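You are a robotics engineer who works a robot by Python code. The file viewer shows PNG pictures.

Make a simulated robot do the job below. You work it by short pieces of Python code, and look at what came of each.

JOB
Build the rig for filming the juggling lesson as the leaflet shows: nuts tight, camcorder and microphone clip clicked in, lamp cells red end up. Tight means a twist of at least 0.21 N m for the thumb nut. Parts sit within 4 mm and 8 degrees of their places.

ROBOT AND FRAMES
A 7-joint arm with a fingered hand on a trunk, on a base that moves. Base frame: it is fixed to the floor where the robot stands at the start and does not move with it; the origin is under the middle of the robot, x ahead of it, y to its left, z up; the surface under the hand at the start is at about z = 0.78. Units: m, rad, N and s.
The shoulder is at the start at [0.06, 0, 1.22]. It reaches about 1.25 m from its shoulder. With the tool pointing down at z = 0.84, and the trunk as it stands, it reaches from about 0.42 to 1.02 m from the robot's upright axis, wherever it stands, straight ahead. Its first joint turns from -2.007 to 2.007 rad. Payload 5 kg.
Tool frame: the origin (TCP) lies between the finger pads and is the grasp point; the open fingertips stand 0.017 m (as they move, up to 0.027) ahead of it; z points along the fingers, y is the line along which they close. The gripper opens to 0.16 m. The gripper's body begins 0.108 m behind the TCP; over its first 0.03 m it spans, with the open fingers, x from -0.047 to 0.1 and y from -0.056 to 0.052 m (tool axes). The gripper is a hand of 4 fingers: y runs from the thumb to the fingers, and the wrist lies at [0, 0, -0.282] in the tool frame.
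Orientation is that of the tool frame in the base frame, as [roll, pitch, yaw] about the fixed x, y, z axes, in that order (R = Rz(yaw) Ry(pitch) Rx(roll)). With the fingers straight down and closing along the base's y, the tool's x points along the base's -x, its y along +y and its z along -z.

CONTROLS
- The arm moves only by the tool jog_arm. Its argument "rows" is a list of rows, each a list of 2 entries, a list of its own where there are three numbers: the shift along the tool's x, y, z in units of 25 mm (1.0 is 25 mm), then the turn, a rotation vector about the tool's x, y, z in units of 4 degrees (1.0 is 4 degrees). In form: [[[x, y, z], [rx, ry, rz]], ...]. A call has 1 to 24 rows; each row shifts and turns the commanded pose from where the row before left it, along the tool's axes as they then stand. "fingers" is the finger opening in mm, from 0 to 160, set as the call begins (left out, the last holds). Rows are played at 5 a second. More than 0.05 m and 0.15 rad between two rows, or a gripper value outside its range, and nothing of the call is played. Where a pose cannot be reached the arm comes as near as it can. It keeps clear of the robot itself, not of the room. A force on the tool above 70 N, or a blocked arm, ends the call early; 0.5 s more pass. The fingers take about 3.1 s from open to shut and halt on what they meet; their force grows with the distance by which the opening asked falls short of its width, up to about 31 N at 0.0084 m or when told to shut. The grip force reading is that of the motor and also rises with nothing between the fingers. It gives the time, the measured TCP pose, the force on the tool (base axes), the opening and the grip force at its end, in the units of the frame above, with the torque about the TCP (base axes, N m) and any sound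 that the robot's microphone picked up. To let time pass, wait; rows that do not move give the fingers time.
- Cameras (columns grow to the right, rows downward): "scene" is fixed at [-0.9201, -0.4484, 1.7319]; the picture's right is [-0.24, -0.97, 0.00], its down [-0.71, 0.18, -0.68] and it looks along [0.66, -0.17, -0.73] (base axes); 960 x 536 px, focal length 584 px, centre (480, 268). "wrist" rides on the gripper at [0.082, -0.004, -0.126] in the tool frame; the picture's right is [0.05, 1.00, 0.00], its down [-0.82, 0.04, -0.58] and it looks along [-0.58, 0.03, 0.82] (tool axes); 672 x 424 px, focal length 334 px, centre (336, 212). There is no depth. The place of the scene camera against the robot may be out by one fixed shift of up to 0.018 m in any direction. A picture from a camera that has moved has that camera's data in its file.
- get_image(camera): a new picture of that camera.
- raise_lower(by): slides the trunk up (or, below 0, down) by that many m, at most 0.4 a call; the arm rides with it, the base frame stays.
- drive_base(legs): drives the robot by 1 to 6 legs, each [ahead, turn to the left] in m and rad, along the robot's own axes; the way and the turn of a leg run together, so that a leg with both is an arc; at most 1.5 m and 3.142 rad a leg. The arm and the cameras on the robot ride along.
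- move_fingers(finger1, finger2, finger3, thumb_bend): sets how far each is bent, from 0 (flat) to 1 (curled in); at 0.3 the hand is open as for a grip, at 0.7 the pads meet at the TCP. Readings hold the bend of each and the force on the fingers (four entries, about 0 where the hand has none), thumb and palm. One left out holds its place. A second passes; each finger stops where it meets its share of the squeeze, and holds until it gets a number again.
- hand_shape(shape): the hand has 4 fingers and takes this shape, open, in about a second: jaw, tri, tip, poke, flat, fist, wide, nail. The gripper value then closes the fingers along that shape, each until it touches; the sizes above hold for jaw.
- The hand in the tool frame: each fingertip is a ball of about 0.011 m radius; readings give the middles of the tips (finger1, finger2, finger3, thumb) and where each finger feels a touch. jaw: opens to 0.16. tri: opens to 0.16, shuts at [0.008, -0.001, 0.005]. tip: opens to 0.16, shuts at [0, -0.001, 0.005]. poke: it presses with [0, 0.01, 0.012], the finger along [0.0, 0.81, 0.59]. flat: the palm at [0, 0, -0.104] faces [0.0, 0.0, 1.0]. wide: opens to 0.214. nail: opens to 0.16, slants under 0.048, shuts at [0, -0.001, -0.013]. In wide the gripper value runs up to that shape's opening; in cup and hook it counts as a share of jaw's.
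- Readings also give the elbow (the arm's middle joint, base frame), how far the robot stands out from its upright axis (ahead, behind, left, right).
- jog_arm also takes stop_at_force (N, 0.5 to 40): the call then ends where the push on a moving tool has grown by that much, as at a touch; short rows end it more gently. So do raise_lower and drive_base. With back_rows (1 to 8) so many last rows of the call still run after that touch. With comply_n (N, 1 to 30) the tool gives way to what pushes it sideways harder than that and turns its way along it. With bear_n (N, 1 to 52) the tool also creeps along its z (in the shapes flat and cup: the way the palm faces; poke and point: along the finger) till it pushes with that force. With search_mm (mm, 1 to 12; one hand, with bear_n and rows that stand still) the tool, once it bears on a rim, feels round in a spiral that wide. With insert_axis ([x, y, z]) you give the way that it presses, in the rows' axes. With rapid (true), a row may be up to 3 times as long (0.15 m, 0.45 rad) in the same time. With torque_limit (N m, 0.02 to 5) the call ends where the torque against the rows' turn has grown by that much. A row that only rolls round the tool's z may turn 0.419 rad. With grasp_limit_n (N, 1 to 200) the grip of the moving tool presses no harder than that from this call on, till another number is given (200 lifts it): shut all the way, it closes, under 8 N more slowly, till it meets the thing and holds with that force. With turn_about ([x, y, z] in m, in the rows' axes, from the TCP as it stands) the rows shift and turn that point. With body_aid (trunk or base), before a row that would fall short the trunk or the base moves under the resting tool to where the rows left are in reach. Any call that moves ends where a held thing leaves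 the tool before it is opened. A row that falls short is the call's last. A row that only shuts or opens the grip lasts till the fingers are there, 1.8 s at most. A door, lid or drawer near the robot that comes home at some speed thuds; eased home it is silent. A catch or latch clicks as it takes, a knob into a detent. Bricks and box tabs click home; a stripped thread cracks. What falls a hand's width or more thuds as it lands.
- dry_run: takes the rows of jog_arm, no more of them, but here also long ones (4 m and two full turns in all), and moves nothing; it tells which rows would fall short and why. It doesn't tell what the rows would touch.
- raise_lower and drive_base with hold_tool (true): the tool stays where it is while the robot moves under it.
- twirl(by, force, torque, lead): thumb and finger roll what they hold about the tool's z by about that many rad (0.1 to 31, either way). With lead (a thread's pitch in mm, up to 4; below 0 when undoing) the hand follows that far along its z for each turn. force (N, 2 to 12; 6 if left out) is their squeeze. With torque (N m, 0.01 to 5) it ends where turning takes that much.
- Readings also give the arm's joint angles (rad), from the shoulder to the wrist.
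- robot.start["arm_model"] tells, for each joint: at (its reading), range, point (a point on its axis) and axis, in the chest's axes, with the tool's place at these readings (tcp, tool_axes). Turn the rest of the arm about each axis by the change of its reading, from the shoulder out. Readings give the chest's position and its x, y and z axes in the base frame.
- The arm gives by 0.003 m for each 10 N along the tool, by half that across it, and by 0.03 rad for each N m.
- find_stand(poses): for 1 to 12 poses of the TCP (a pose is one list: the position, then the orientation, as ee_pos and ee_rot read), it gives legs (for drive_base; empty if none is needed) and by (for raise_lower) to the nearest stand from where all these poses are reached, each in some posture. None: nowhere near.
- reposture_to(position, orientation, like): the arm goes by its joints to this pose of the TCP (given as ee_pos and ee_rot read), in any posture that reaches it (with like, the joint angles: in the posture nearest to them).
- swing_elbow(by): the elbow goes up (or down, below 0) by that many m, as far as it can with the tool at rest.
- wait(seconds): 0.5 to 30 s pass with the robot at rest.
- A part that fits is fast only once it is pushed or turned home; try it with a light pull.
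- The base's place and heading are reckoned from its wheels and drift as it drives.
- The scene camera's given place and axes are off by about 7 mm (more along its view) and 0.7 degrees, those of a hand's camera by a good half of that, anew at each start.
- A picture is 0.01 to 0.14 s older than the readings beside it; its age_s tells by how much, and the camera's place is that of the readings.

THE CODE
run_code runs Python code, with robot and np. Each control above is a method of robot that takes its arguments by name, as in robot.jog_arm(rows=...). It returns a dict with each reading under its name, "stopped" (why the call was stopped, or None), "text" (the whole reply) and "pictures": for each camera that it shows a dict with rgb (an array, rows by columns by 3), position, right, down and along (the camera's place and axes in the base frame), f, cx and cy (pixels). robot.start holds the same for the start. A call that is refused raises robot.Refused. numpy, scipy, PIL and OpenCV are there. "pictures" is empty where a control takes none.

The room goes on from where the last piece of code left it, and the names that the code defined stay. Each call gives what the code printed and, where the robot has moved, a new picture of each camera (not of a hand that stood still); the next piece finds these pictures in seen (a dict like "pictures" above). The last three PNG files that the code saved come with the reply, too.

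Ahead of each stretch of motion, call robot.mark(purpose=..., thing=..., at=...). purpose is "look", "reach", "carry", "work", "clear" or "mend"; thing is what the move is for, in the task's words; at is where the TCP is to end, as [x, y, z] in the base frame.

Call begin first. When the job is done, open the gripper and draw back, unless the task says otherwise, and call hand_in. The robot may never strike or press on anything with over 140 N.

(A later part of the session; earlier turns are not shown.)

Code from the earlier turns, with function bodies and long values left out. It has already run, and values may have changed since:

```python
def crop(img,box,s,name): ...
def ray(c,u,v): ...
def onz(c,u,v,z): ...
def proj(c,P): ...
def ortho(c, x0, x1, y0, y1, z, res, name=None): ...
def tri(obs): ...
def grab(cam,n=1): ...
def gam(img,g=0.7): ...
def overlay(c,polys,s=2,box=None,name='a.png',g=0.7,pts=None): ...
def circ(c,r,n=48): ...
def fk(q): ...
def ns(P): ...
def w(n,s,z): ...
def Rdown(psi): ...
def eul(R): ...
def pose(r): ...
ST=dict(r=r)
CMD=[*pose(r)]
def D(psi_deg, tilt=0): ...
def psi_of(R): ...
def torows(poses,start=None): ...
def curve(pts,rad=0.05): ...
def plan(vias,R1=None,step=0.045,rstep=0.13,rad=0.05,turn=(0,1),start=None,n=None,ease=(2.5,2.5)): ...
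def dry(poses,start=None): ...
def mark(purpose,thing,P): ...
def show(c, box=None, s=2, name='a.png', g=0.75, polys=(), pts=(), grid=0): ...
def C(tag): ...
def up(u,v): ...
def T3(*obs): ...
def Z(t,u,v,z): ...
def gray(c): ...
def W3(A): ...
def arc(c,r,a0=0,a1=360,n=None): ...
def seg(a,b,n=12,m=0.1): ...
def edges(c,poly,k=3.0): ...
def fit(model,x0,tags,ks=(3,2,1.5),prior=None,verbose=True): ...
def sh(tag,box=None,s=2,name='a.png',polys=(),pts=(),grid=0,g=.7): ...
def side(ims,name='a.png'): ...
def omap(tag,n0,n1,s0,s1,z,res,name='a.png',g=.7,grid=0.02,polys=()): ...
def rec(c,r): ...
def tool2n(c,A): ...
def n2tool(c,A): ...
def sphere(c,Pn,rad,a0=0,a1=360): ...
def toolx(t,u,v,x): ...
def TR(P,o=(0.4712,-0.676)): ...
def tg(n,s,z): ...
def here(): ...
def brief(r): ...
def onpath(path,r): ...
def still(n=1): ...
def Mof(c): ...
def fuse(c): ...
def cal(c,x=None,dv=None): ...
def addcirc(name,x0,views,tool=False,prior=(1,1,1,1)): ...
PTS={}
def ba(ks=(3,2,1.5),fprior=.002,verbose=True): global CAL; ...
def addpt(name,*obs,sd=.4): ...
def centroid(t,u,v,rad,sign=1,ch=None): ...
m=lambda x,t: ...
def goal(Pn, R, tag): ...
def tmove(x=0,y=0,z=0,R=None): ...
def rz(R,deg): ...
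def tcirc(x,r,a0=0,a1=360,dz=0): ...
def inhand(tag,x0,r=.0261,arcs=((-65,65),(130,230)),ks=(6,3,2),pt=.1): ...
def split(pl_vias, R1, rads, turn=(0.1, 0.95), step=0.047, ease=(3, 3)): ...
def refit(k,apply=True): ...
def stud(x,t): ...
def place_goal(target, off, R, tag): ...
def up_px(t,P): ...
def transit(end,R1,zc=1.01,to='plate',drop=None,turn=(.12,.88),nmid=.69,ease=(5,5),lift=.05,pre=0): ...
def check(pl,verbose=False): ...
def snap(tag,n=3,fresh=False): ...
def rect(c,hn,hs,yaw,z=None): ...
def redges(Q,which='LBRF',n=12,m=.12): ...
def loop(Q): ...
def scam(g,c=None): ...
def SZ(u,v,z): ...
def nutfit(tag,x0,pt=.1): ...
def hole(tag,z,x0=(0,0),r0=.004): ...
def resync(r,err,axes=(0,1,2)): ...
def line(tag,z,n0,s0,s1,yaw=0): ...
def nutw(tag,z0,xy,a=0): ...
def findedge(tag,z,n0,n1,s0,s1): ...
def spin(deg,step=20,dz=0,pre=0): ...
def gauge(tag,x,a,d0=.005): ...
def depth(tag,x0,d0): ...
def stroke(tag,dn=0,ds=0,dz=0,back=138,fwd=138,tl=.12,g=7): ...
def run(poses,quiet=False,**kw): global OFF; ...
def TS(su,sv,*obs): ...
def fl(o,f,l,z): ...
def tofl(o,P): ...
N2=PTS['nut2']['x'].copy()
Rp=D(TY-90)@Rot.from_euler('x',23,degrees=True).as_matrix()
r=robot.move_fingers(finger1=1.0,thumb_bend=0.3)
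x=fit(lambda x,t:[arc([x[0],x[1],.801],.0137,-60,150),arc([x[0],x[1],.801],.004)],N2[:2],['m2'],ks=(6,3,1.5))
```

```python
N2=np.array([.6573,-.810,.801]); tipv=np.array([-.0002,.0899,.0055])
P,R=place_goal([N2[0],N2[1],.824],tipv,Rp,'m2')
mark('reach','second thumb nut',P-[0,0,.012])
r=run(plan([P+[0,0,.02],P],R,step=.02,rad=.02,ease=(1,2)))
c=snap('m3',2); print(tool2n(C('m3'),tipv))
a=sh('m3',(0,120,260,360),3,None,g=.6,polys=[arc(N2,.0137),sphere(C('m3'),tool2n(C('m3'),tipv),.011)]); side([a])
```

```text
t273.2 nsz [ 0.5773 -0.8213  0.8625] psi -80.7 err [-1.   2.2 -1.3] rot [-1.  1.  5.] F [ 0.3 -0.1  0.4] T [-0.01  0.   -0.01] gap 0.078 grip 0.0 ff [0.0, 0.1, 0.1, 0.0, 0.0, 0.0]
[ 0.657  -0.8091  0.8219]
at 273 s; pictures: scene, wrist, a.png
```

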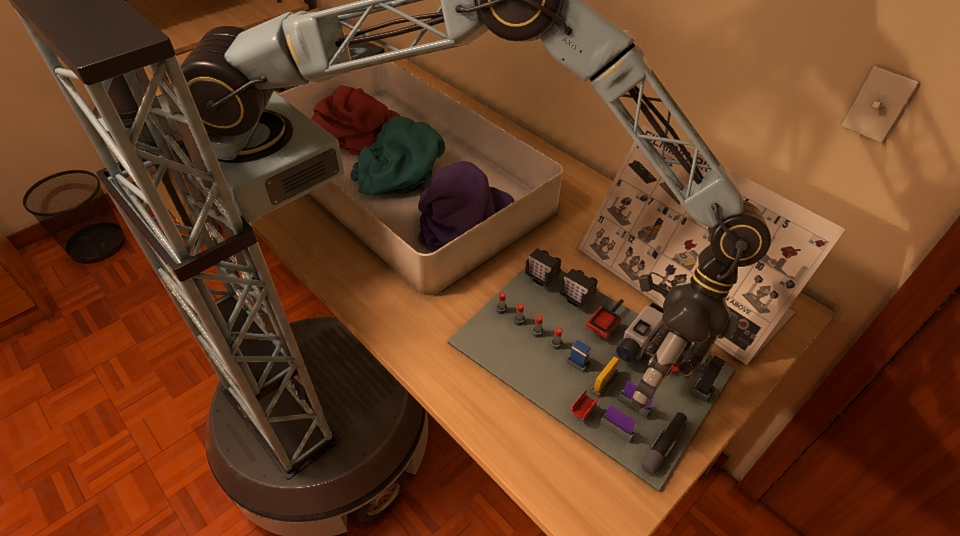

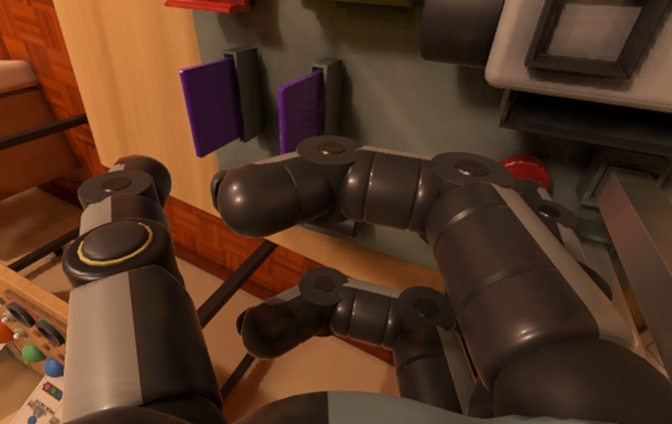

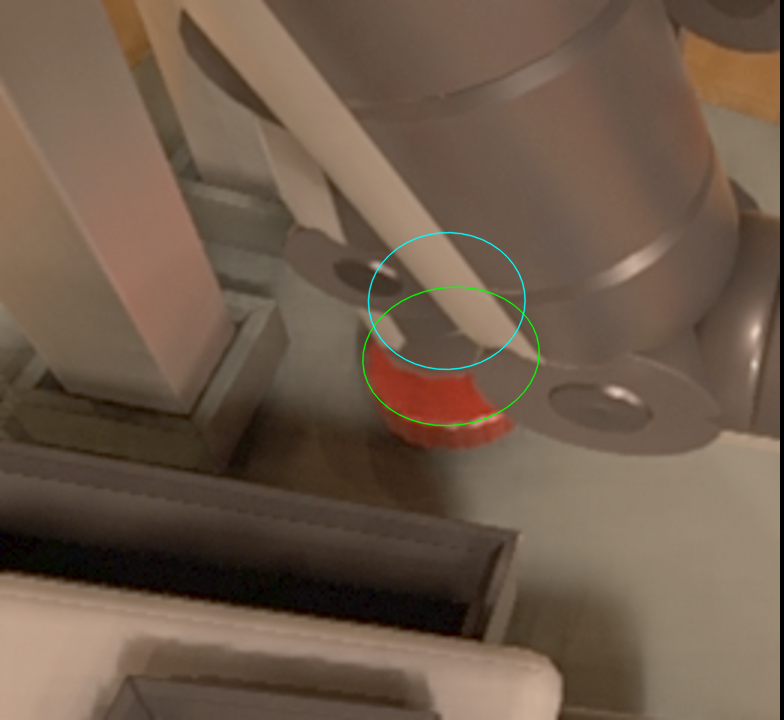

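```python
P=CMD[0]+w(0,-.0008,0); R=CMD[1]
mark('work','second thumb nut',P+W3(fl([0,0],-.062,-.016,-.011)))
r=run([(P-[0,0,d],R) for d in (.004,.008,.011,.013,.015)],stop_at_force=2)
tp=tool2n(dict(P=pose(r)[0],R=pose(r)[1]),r['fingertips'][1]); print(tp)
if r['finger forces'][1]>.3 or r['stopped']:
    P=CMD[0].copy(); dn=R.T@np.array([0,0,-1.])
    pl=plan([P+W3(fl([0,0],-.062,-.016,0))],R,step=.008,ease=(2,2))
    e0=ST['err'].copy(); r=robot.jog_arm(rows=torows(still(1)+pl),bear_n=2,insert_axis=[float(a) for a in dn]); ST['r']=r
    CMD[:]=pl[-1]; resync(r,e0+[0,0,.0005],(2,)); brief(r)
    print(tool2n(dict(P=pose(r)[0],R=pose(r)[1]),r['fingertips'][1]))
c=snap('m4',2); sh('m4',(0,120,300,360),3,g=.6);
```

```text
t274.5 nsz [ 0.5787 -0.8246  0.8558] psi -80.6 err [ 0.4 -0.3 -1.3] rot [-4.  0.  4.] F [-0.4 -1.1  1.5] T [ 0.03 -0.12  0.02] gap 0.078 grip 0.5 ff [0.0, 1.5, 0.0, 0.0, 0.1, 0.1]
   > touch: [-, [0.0017, 0.1016, 0.0138], -, -]
   > stopped in row 4: the force on the tool changed by as much as was asked; the commanded pose now lies on the row's line, as far along as the tool got
[ 0.6594 -0.8106  0.8152]
t277.2 nsz [ 0.5203 -0.8502  0.8514] psi -80.6 err [ 0.5  0.3 -0.8] rot [1. 0. 4.] F [-0.2  0.5  0. ] T [ 0.01 -0.03  0.  ] gap 0.078 grip 0.1 ff [0.1, 0.0, 0.1, 0.0, 0.0, 0.0]
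[ 0.5994 -0.8367  0.8111]
at 277 s; pictures: scene, wrist, a.png
```

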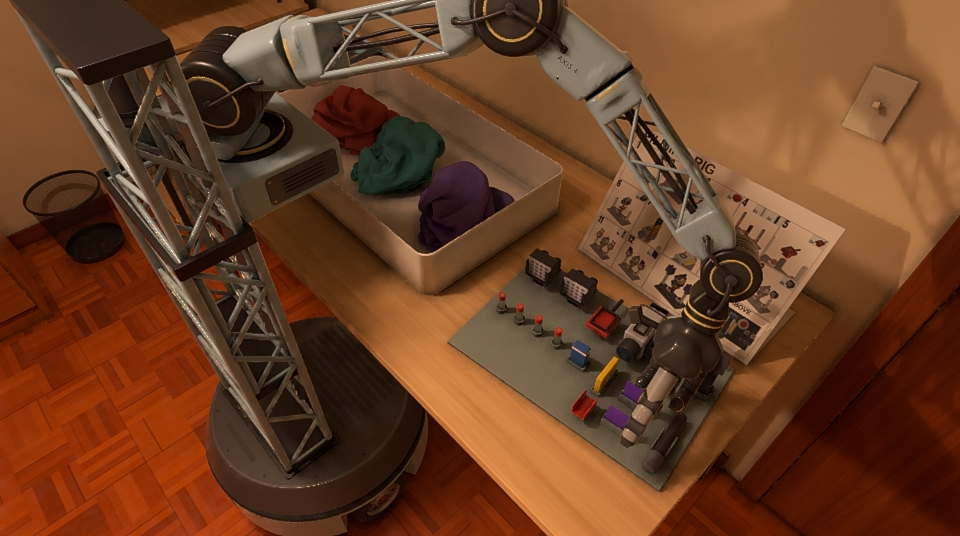

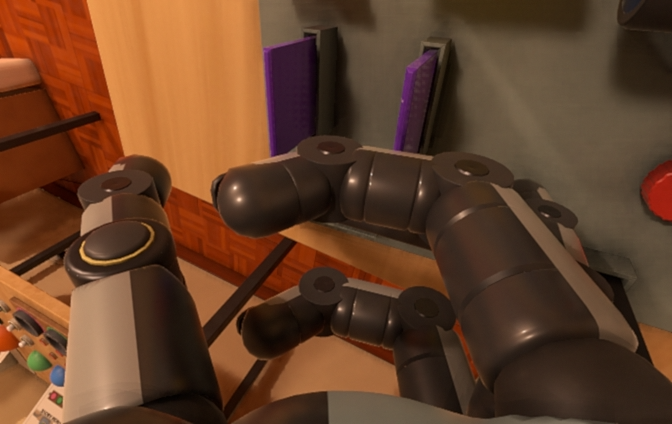

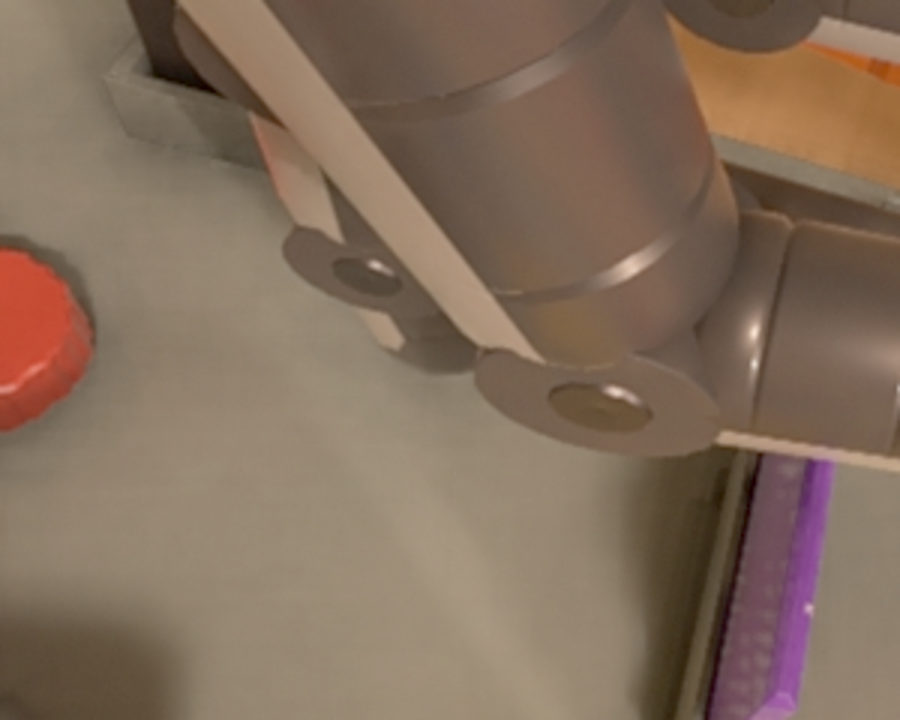

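```python
x=fit(lambda x,t:[arc([x[0],x[1],.801],.0137,100,260)],N2[:2],['m4'],ks=(10,5,2)); print(tofl(N2,[*x,0]))
sh('m4',(0,180,110,290),4,g=.6,polys=[arc([*x,.801],.0137),arc(N2,.0137)])
N2b=np.array([*x,.801]); print([Z('m4',*a,.847) for a in [(251,373),(267,358),(362,386),(407,376)]],[Z('m3',*a,.847) for a in [(352,355),(392,339),(441,366),(492,354)]])
```

```text
fit [ 0.6563 -0.81  ] sd [0.0001 0.0001] rms 0.55
[-0.001   0.0002  0.    ]
[array([ 0.5335, -0.7814,  0.847 ]), array([ 0.5298, -0.7875,  0.847 ]), array([ 0.492 , -0.7888,  0.847 ]), array([ 0.4729, -0.7978,  0.847 ])] [array([ 0.5514, -0.7737,  0.847 ]), array([ 0.5333, -0.7864,  0.847 ]), array([ 0.5064, -0.7826,  0.847 ]), array([ 0.4754, -0.7977,  0.847 ])]
at 277 s; pictures: a.png
```

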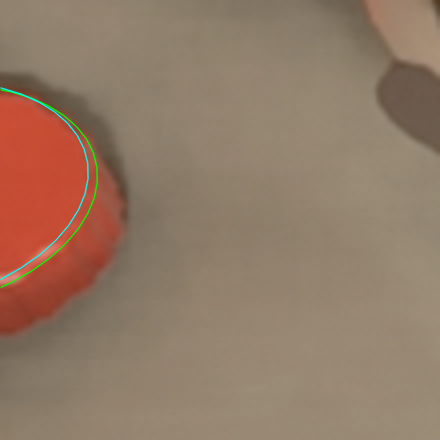

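```python
P,R=place_goal(fl(N2b,.0105,0,.822),tipv,Rp,'m4')
mark('mend','second thumb nut',P-[0,0,.011])
r=run(plan([CMD[0]+(P-CMD[0])*[.3,.3,1],P],R,step=.02,rad=.015,ease=(1,2)))
r=run([(P-[0,0,d],R) for d in (.004,.007,.010,.012,.014)],stop_at_force=2)
k=dict(P=pose(r)[0],R=pose(r)[1]); print(tofl(N2b,tool2n(k,r['fingertips'][1])))
c=snap('m5',2); sh('m5',(60,170,260,330),3.5,g=.6,polys=[arc(N2b,.0137)]);
```

```text
t278.7 nsz [ 0.5875 -0.8217  0.8631] psi -80.1 err [0.3 0.7 0.6] rot [-1. -1.  1.] F [ 0.3 -0.1 -0.1] T [-0.03  0.01  0.01] gap 0.078 grip 0.1 ff [0.0, 0.1, 0.0, 0.1, 0.0, 0.0]
t280.1 nsz [ 0.5891 -0.8236  0.8536] psi -80.1 err [ 1.9 -1.3  0.6] rot [-8. -2.  1.] F [0.6 0.6 2.9] T [ 0.04 -0.23  0.03] gap 0.078 grip 1.2 ff [0.1, 2.5, 0.0, 0.0, 0.1, 0.0]
   > touch: [-, [0.0, 0.0932, 0.0161], -, -]
   > stopped in row 5: the force on the tool changed by as much as was asked; the commanded pose now lies on the row's line, as far along as the tool got
[ 0.0114 -0.0019  0.8109]
at 281 s; pictures: scene, wrist, a.png
```

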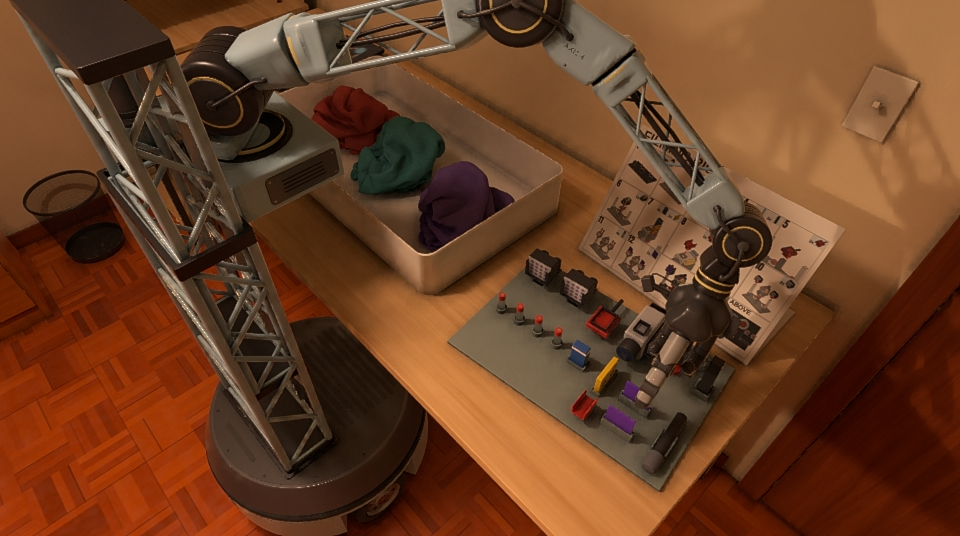

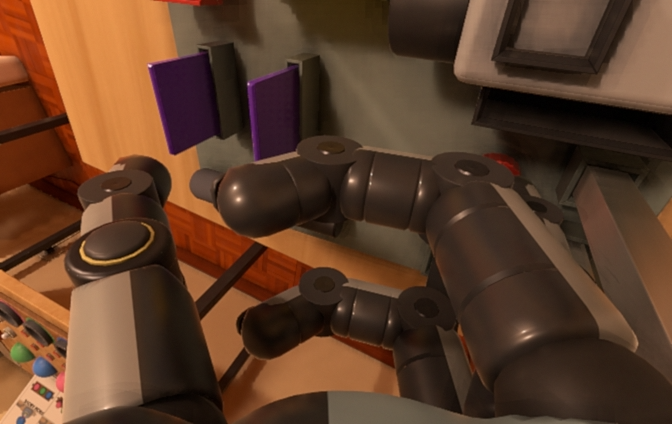

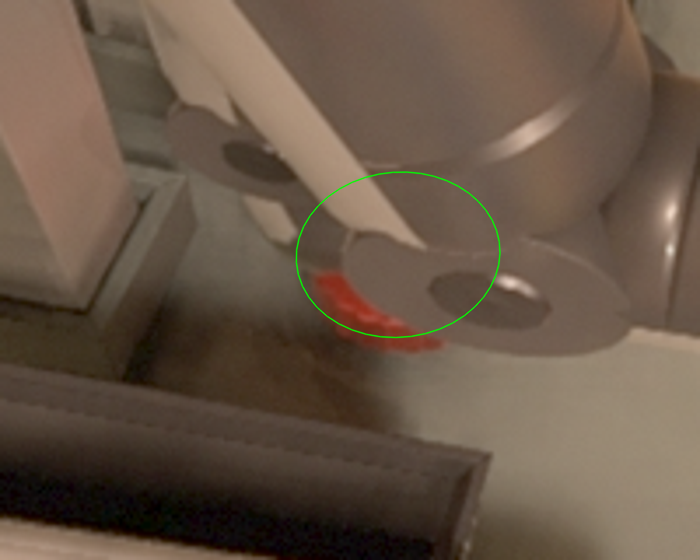

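```python
P=CMD[0].copy(); R=CMD[1]; dn=R.T@np.array([0,0,-1.])
E=P+W3(fl([0,0],-.066,-.013,0)); mark('work','second thumb nut',E)
pl=plan([P+W3(fl([0,0],-.015,0,0)),E],R,step=.008,ease=(2,2),rad=.012)
e0=ST['err'].copy(); r=robot.jog_arm(rows=torows(pl),bear_n=2,insert_axis=[float(a) for a in dn]); ST['r']=r
CMD[:]=pl[-1]; resync(r,e0+[0,0,.0005],(2,)); brief(r)
k=dict(P=pose(r)[0],R=pose(r)[1]); print(tofl(N2b,tool2n(k,r['fingertips'][1])))
c=snap('m6',2); sh('m6',(0,170,260,330),3.5,g=.6);
```

```text
t283.6 nsz [ 0.5271 -0.8449  0.8535] psi -80.2 err [2.8 1.3 1.1] rot [-9. -1.  2.] F [0.7 0.5 3.3] T [ 0.06 -0.34  0.05] gap 0.078 grip 1.6 ff [0.0, 3.2, 0.0, 0.0, 0.0, 0.1]
   > touch: [-, [0.0004, 0.101, 0.0112], -, -]
[-0.0436 -0.0121  0.8129]
at 284 s; pictures: scene, wrist, a.png
```

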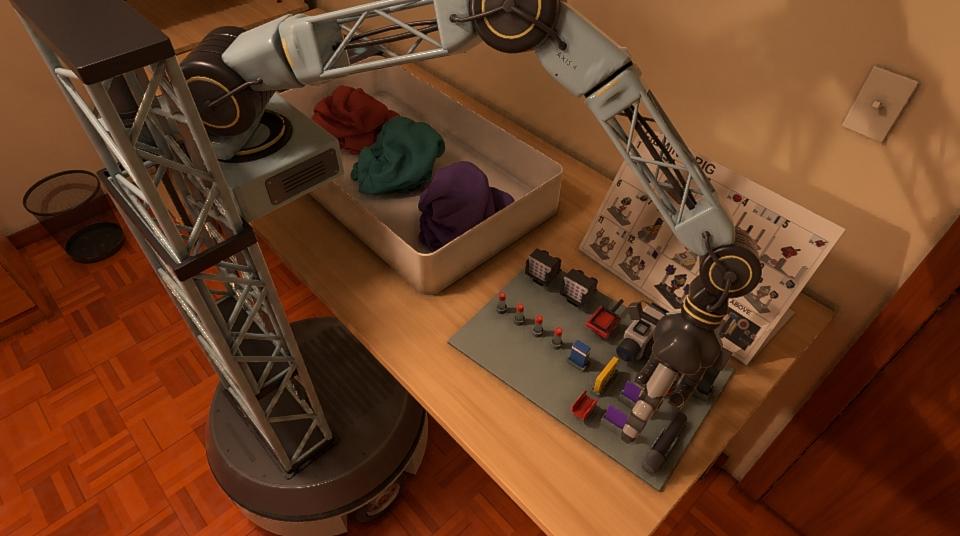

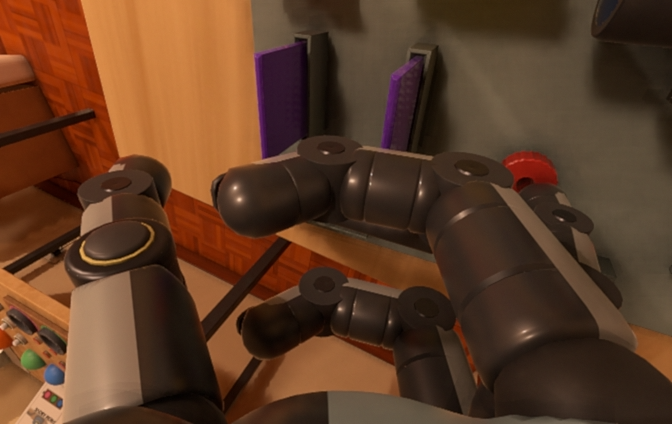

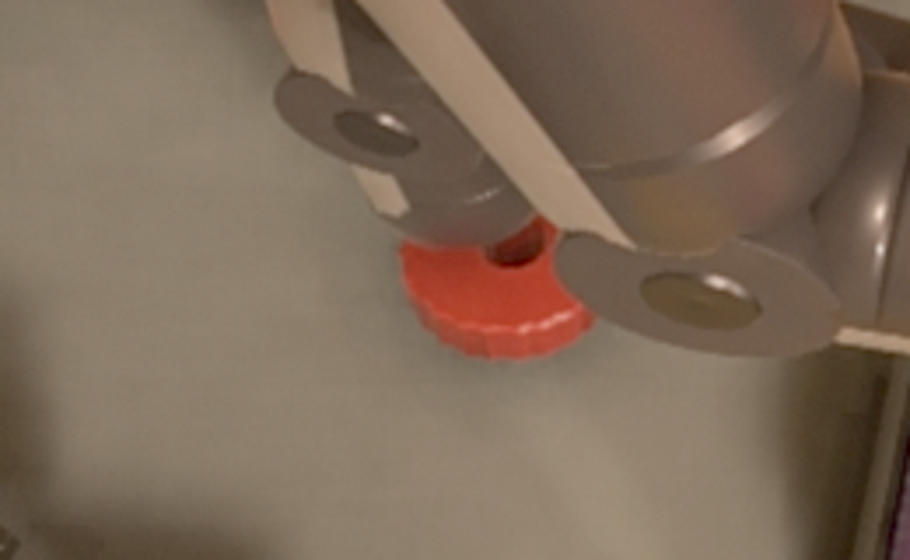

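```python
p0=Z('m6',147,239.5,.801)
x=fit(lambda x,t:[arc([x[0],x[1],.801],.0137,30,130),arc([x[0],x[1],.801],.004,40,180)],p0[:2],['m6'],ks=(4,2,1.5)); N2c=np.array([*x,.801]); print(tofl(N2b,N2c))
print('lens front',tofl(N2c,Z('m6',79,383,.824)),'body corner',tofl(N2c,T3(('m5',216,343),('m3',185,340),('m2',103,381))[0]),'black post',tofl(N2c,[.6568,-.8712,.885]),'postB',tofl(N2c,[.70,-.8325,.936]))
print('filter1',tofl(N2c,[.5326,-.7874,.847]), 'cassette',tofl(N2c,[.568,-.742,.835]))
for nm,uv,xx in (('f3 pip',(245,115),-.019),('f3 dip',(347,138),-.02),('f1 pip',(199,255),.042),('f1 dip',(338,277),.04)): print(nm,toolx('m2',*uv,xx))
```

```text
fit [ 0.6058 -0.8282] sd [0.0001 0.0001] rms 0.39
[-0.0529 -0.0095  0.801 ]
lens front [-0.0042  0.0674  0.824 ] body corner [0.0202 0.0679 0.845 ] black post [ 0.0431 -0.0509  0.885 ] postB [ 0.0922 -0.02    0.936 ]
filter1 [-0.0653  0.0525  0.847 ] cassette [-0.0228  0.0914  0.835 ]
f3 pip [-0.019   0.0362 -0.0449]
f3 dip [-0.02   -0.0036 -0.0346]
f1 pip [ 0.042   0.0359 -0.0453]
f1 dip [ 0.04   -0.0034 -0.0314]
at 284 s; pictures: none, as the robot has not moved
```

```python
P=CMD[0].copy(); R=CMD[1]
mark('reach','second thumb nut',w(N2c[0],N2c[1],.808))
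r=run([(P+[0,0,d],R) for d in (.005,.018,.032)],quiet=True)
r=robot.move_fingers(finger1=.6,finger2=.6,thumb_bend=.6); ST['r']=r; print(r['fingertips'],r['bend'])
T=w(N2c[0],N2c[1],.872)
r=run(plan([T],D(17),ease=(2,2),rstep=.145)); print(r['fingertips'],r['bend'])
c=snap('m7',3); x=fit(lambda x,t:[arc([x[0],x[1],.801],.0137,-90,120),arc([x[0],x[1],.801],.004)],N2c[:2],['m7'],ks=(6,3,1.5)); N2c[:2]=x
sh('m7',s=1.6,g=.6,polys=[arc(N2c,.0137)]);
```

```text
[[0.0298, 0.0006, -0.0183], [-0.0001, 0.0492, 0.014], [-0.0304, -0.0253, -0.0531], [0.0001, -0.0667, 0.0125]] [0.79, 0.49, 1.0, 0.6]
t289.2 nsz [ 0.6068 -0.8277  0.8721] psi 16.9 err [1.1 0.6 0.1] rot [5. 3. 2.] F [ 1.   0.5 -0.9] T [ 0.01 -0.    0.01] gap 0.0553 grip 0.1 ff [0.0, 0.0, 0.1, 0.0, 0.0, 0.0]
[[0.03, 0.0307, 0.0058], [0.0002, 0.0301, 0.0061], [-0.0304, -0.0253, -0.0531], [0.0, -0.0334, 0.0036]] [0.6, 0.6, 1.0, 0.6]
fit [ 0.6045 -0.8274] sd [0.0001 0.0001] rms 0.30
at 289 s; pictures: scene, wrist, a.png
```

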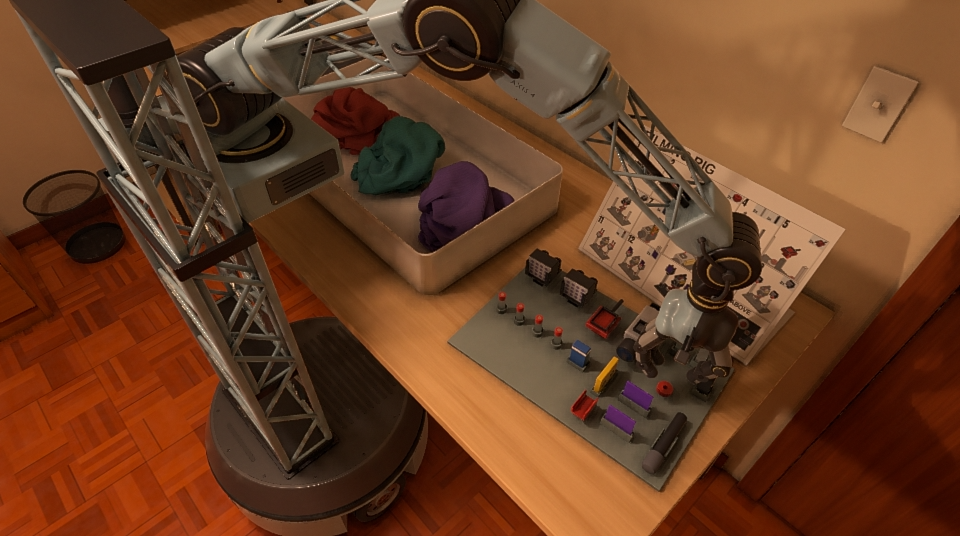

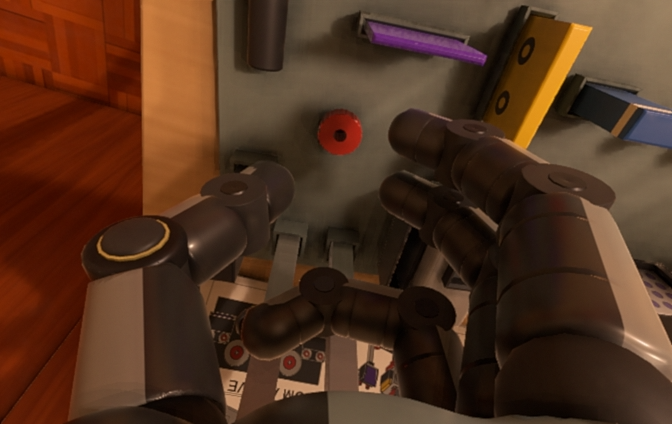

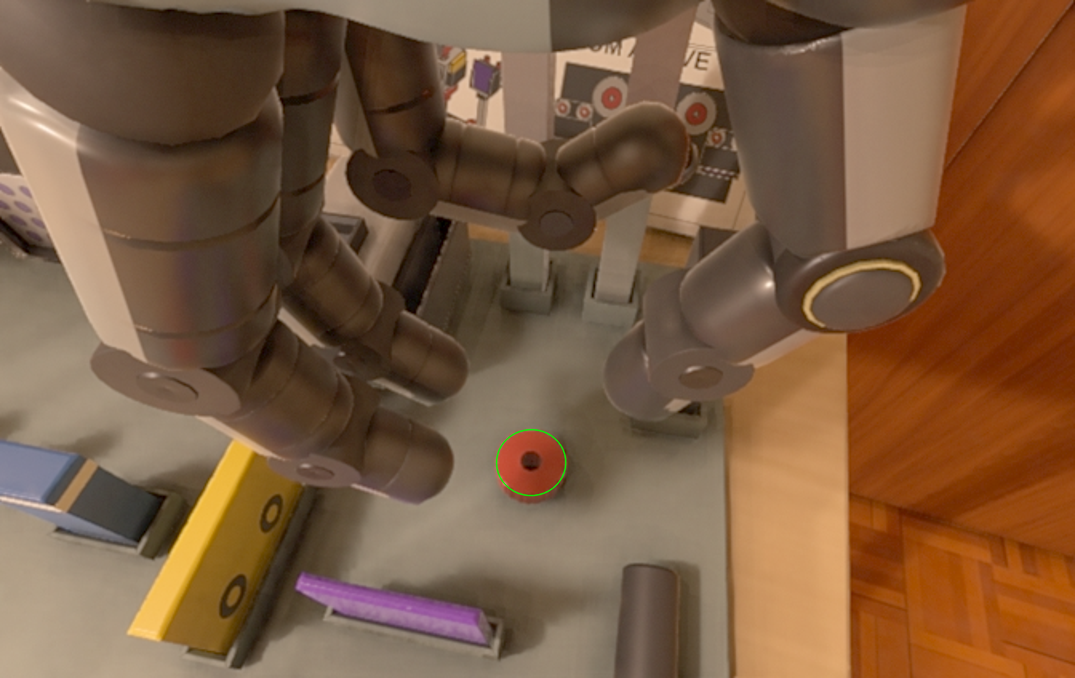

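```python
P,R=place_goal([N2c[0],N2c[1],.806],[0,-.0007,0],D(17),'m7')
r=run([(P+[0,0,d],R) for d in (.055,.043,.031,.02,.012,.006,.002,0)],stop_at_force=2.5,grasp_limit_n=10)
c=snap('m8',2); x=fit(lambda x,t:[arc([x[0],x[1],.801],.0137,-60,60),arc([x[0],x[1],.801],.004)],N2c[:2],['m8'],ks=(6,3,1.5)); e=n2tool(C('m8'),[*x,.801]); print(e)
sh('m8',(220,150,480,310),3,g=.6);
```

```text
t293.5 nsz [ 0.6044 -0.8268  0.807 ] psi 17.1 err [ 1.4 -0.   0.1] rot [2. 4. 1.] F [-0.1 -0.3  1.5] T [0.   0.01 0.  ] gap 0.0548 grip 0.6 ff [0.8, 0.0, 0.0, 0.0, 0.6, 0.1]
   > touch: [[0.0312, 0.0302, 0.0195], -, -, [0.0006, -0.036, 0.0191]]
   > stopped in row 8: the force on the tool changed by as much as was asked; the commanded pose now lies on the row's line, as far along as the tool got
fit [ 0.6057 -0.8273] sd [0.0001 0.0001] rms 0.25
[-0.0012 -0.0001  0.0063]
at 293 s; pictures: scene, wrist, a.png
```

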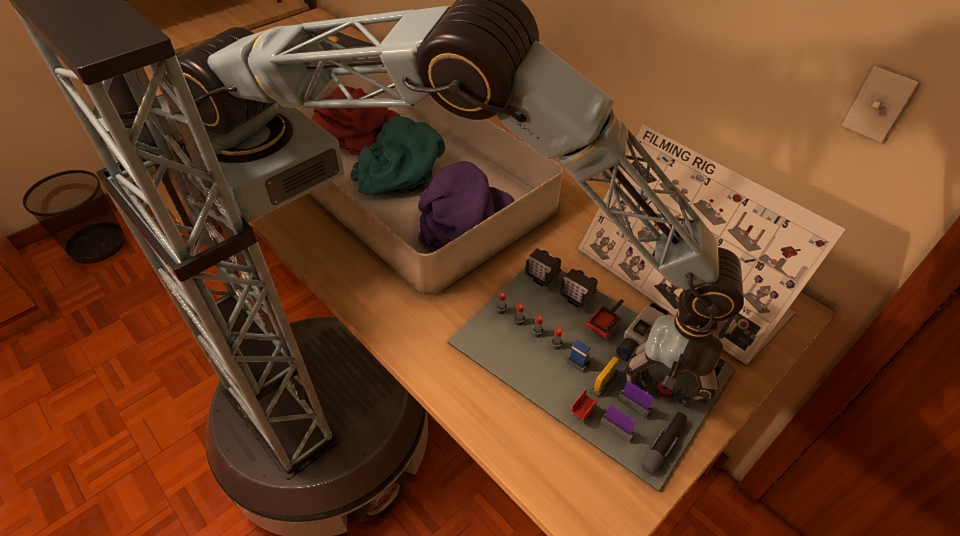

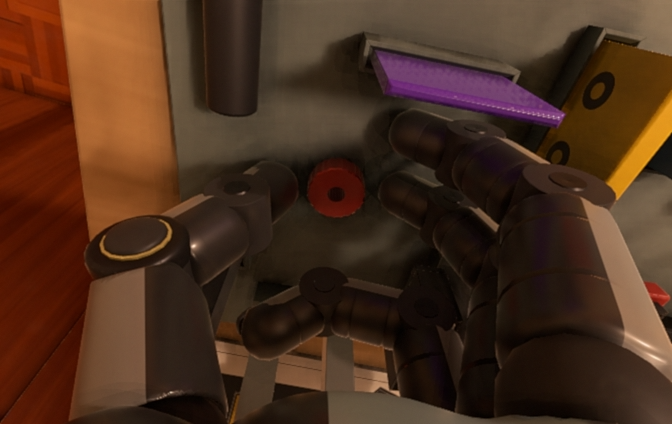

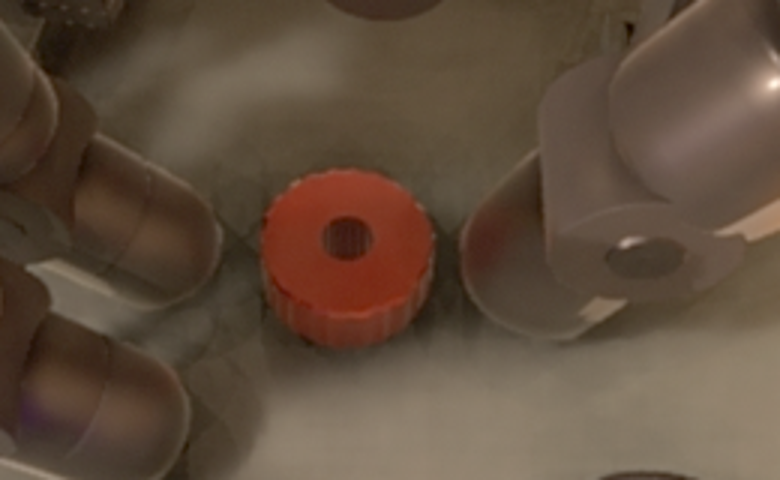

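```python
r=run([(tmove(x=-.0009,y=.0003),CMD[1])],quiet=True)
r=robot.move_fingers(finger2=.72,thumb_bend=.72); ST['r']=r; brief(r); print(r['fingertips'],r['bend'])
c=snap('m9',2); sh('m9',(220,150,480,310),3,g=.6);
```

```text
t294.5 nsz [ 0.6037 -0.8246  0.8071] psi 17.1 err [0. 0. 0.] rot [0. 0. 0.] F [0.6 0.5 1.1] T [0.01 0.03 0.02] gap 0.0542 grip 0.6 ff [0.3, 0.1, 0.1, 0.0, 0.2, 0.1]
   > touch: [[0.0317, 0.0299, 0.0191], -, -, [0.0023, -0.0354, 0.0195]]
   > stopped in row 1: the held thing left the tool; the commanded pose is now the measured one
t295.8 nsz [ 0.6042 -0.8246  0.8078] psi 17.1 err [ 0.4 -0.   0.7] rot [0. 0. 0.] F [-0.4  0.1  3.2] T [-0.01 -0.05  0.01] gap 0.0503 grip 1.1 ff [0.0, 0.9, 0.0, 0.0, 2.0, 0.1]
   > mean force: [0.38, 0.0, 2.28]
   > touch: [-, [0.0019, 0.0226, 0.0195], -, [0.0015, -0.0311, 0.0201]]
[[0.0296, 0.0314, 0.0065], [-0.0001, 0.0239, 0.0073], [-0.0304, -0.0253, -0.0531], [0.0004, -0.0269, 0.0046]] [0.6, 0.63, 1.0, 0.64]
at 296 s; pictures: scene, wrist, a.png
```

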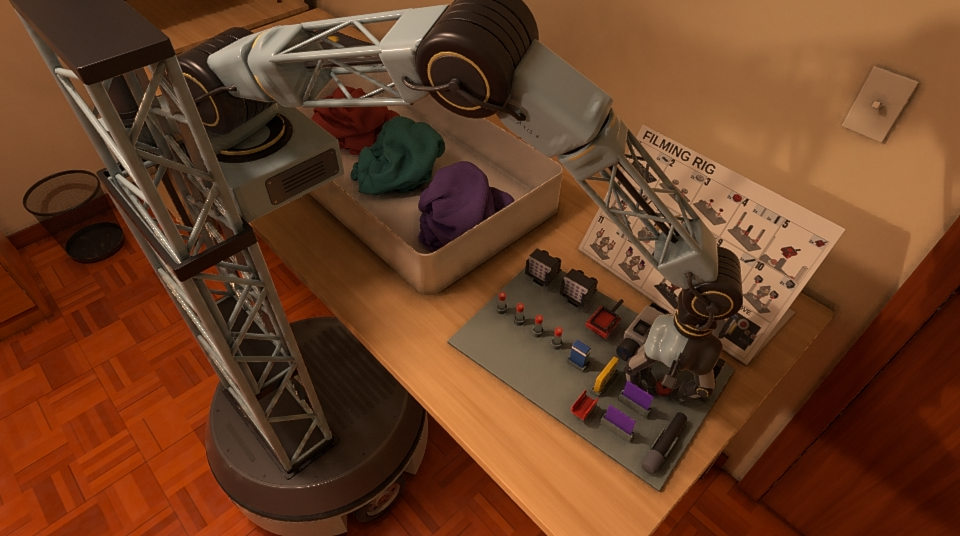

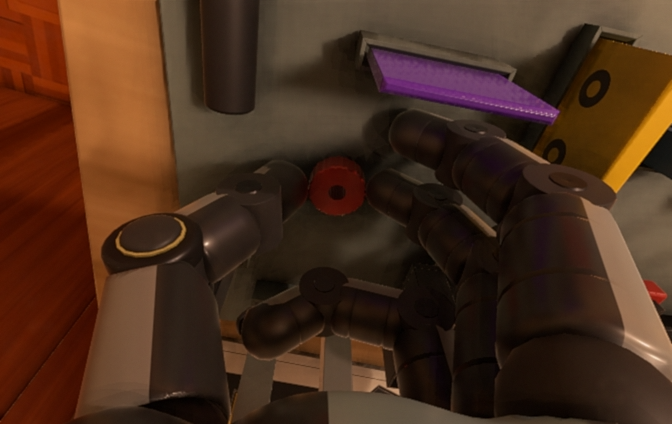

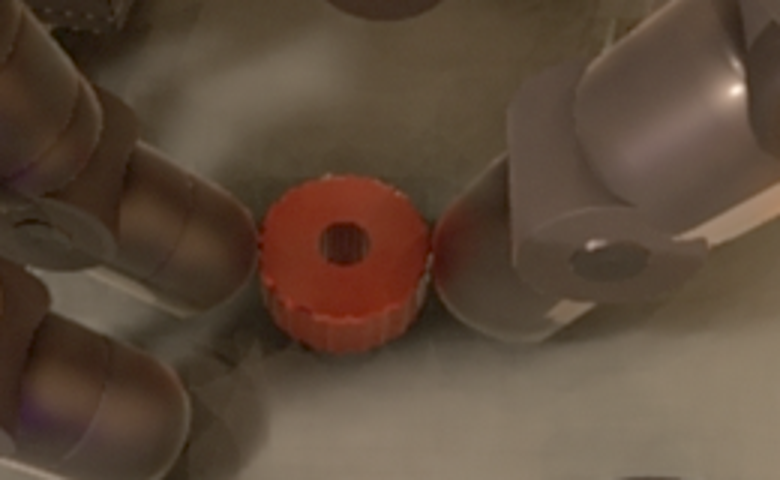

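```python
r=robot.wait(seconds=1); ST['r']=r; brief(r); print(r['fingertips'],r['bend'])
```

```text
t296.8 nsz [ 0.6042 -0.8246  0.8082] psi 17.1 err [ 0.4 -0.   1.1] rot [ 2.  0. -0.] F [0.3 0.6 4. ] T [-0.05 -0.02 -0.02] gap 0.0502 grip 1.8 ff [0.0, 1.6, 0.0, 0.0, 2.3, 0.1]
   > mean force: [-0.17, 0.17, 3.54]
   > touch: [-, [0.0014, 0.0232, 0.0198], -, [0.0014, -0.0298, 0.0199]]
[[0.0296, 0.0314, 0.0065], [0.0, 0.024, 0.0083], [-0.0304, -0.0253, -0.0531], [-0.0002, -0.0272, 0.0064]] [0.6, 0.63, 1.0, 0.64]
at 297 s; pictures: scene, wrist
```

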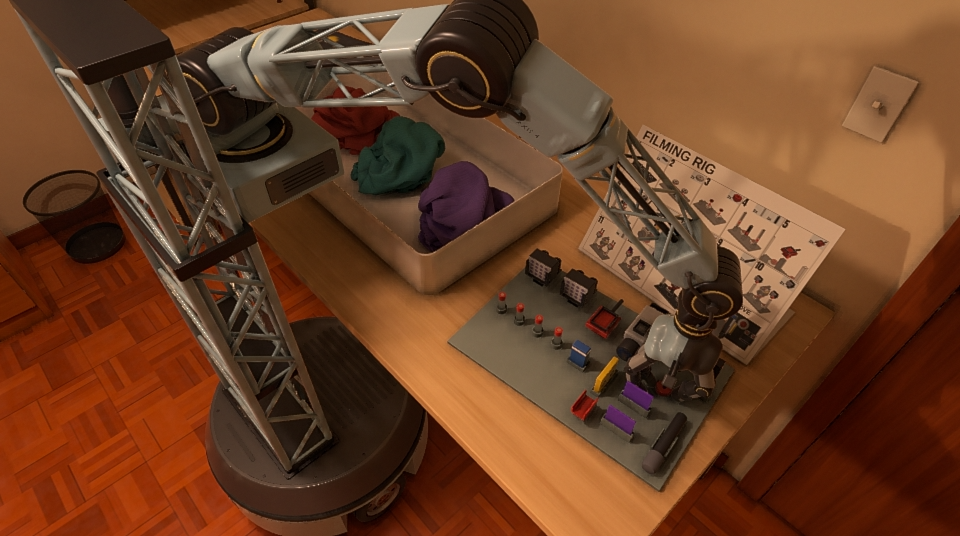

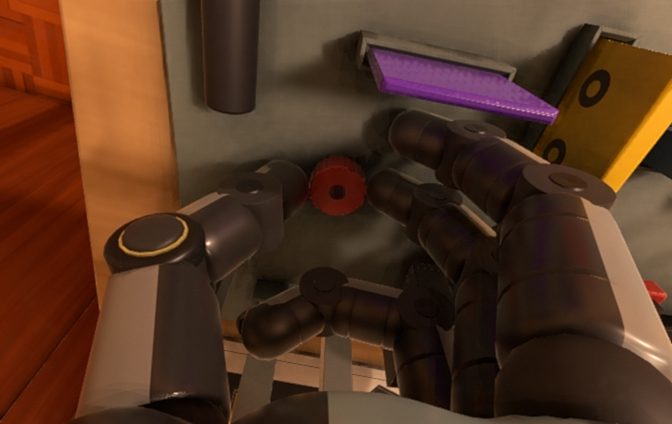

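```python
r=run([(CMD[0]+[0,0,.0018],CMD[1])],grasp_limit_n=12)
r=robot.move_fingers(finger2=.72,thumb_bend=.72); ST['r']=r; brief(r); print(r['fingertips'],r['bend'])
r=robot.wait(seconds=1); ST['r']=r; brief(r); print(r['fingertips'],r['bend'])
```

```text
t297.4 nsz [ 0.6038 -0.8264  0.8079] psi 17.1 err [ 0.1 -1.7 -1. ] rot [0. 0. 0.] F [ 0.5 -0.5  1.5] T [-0.03 -0.01  0.02] gap 0.0506 grip 0.9 ff [0.0, 0.1, 0.0, 0.0, 1.2, 0.1]
   > touch: [-, -, -, [0.0025, -0.0311, 0.0199]]
t298.3 nsz [ 0.6036 -0.8269  0.8077] psi 17.1 err [-0.1 -2.2 -1.2] rot [0. 0. 0.] F [-0.5 -0.2  1.9] T [-0.05  0.01  0.02] gap 0.0473 grip 6.2 ff [0.1, 5.9, 0.1, 0.1, 6.7, 0.1]
   > mean force: [-0.1, -0.06, 1.01]
   > touch: [-, [0.0014, 0.0142, 0.0087], -, [-0.0005, -0.0151, 0.0075]]
[[0.0296, 0.0314, 0.0065], [-0.0002, 0.022, 0.0086], [-0.0304, -0.0253, -0.0531], [0.0003, -0.025, 0.0057]] [0.6, 0.64, 1.0, 0.66]
t299.3 nsz [ 0.6036 -0.8269  0.8077] psi 17.1 err [-0.1 -2.2 -1.2] rot [0. 0. 0.] F [-0.5  0.1  1. ] T [-0.04 -0.03 -0.01] gap 0.0473 grip 6.4 ff [0.0, 5.7, 0.0, 0.1, 6.5, 0.1]
   > mean force: [-0.17, 0.13, 0.81]
   > touch: [-, [0.0009, 0.0141, 0.0081], -, [-0.0009, -0.0153, 0.007]]
[[0.0296, 0.0314, 0.0065], [-0.0002, 0.022, 0.0086], [-0.0304, -0.0253, -0.0531], [0.0003, -0.025, 0.0057]] [0.6, 0.64, 1.0, 0.66]
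at 299 s; pictures: scene, wrist
```

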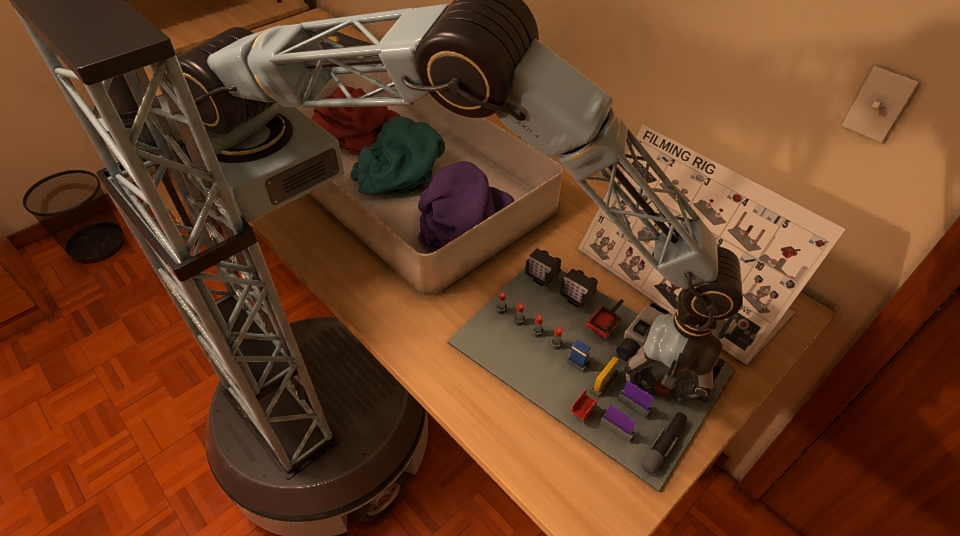

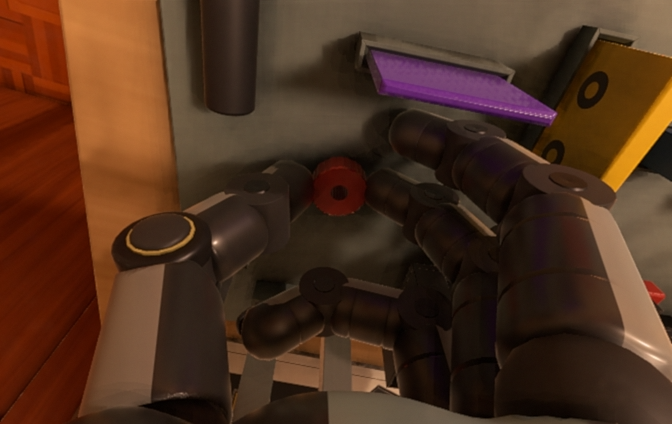

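```python
R=CMD[1]; P1=CMD[0].copy(); T=w(.3472,.686-.012,.88)
mark('carry','second thumb nut',T)
r=run([(P1+[0,0,d],R) for d in (.002,.007,.015,.028,.045,.065,.085)]); print(r['fingertips'])
c=snap('m10',2); nb=nutfit('m10',[0,.001,.007,0,0])
if r['finger forces'][1]>3 and not r['stopped']:
    pl=transit(T,D(-88),zc=1.0,drop=.06,lift=.04,turn=(.12,.85),ease=(4,6))
    if check(pl) and len(pl)<=24:
        r=run(pl,rapid=True); print(r['joint angles'])
        c=snap('m11'); nb=nutfit('m11',nb); sh('m11',(240,170,440,350),4,g=.55,polys=[tool2n(C('m11'),tcirc(nb,.0137)),arc([.3472,.686,.8155],.0033)],grid=20)
```

```text
t301.3 nsz [ 0.6043 -0.8246  0.8926] psi 17.1 err [ 0.6  0.  -1.3] rot [0. 0. 0.] F [ 0.2 -0.1  0.2] T [-0.02 -0.01 -0.03] gap 0.0473 grip 5.7 ff [0.0, 5.6, 0.0, 0.0, 5.7, 0.1]
   > touch: [-, [0.0014, 0.0145, 0.0076], -, [-0.0009, -0.0122, 0.006]]
[[0.0296, 0.0314, 0.0065], [-0.0002, 0.022, 0.0086], [-0.0304, -0.0253, -0.0531], [0.0003, -0.025, 0.0057]]
fit [-0.0012  0.0014  0.0078  0.0199 -0.0033] sd [0.0003 0.0001 0.0005 0.0204 0.0113] rms 0.39
t308.4 nsz [0.348  0.6723 0.8799] psi -88.0 err [ 0.8 -1.7 -0.1] rot [-3. -0.  0.] F [-0.3 -0.8 -0.1] T [0.02 0.04 0.01] gap 0.047 grip 5.2 ff [0.1, 5.0, 0.0, 0.0, 5.0, 0.1]
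   > touch: [-, [0.0001, 0.0153, 0.0077], -, [0.0001, -0.0126, 0.0055]]
[-1.41, 0.949, -0.031, 1.463, 0.031, 0.73, 1.381]
fit [-0.0018  0.002   0.008   0.0073 -0.0034] sd [0.0003 0.0001 0.0005 0.0189 0.0097] rms 0.44
at 308 s; pictures: scene, wrist, a.png
```

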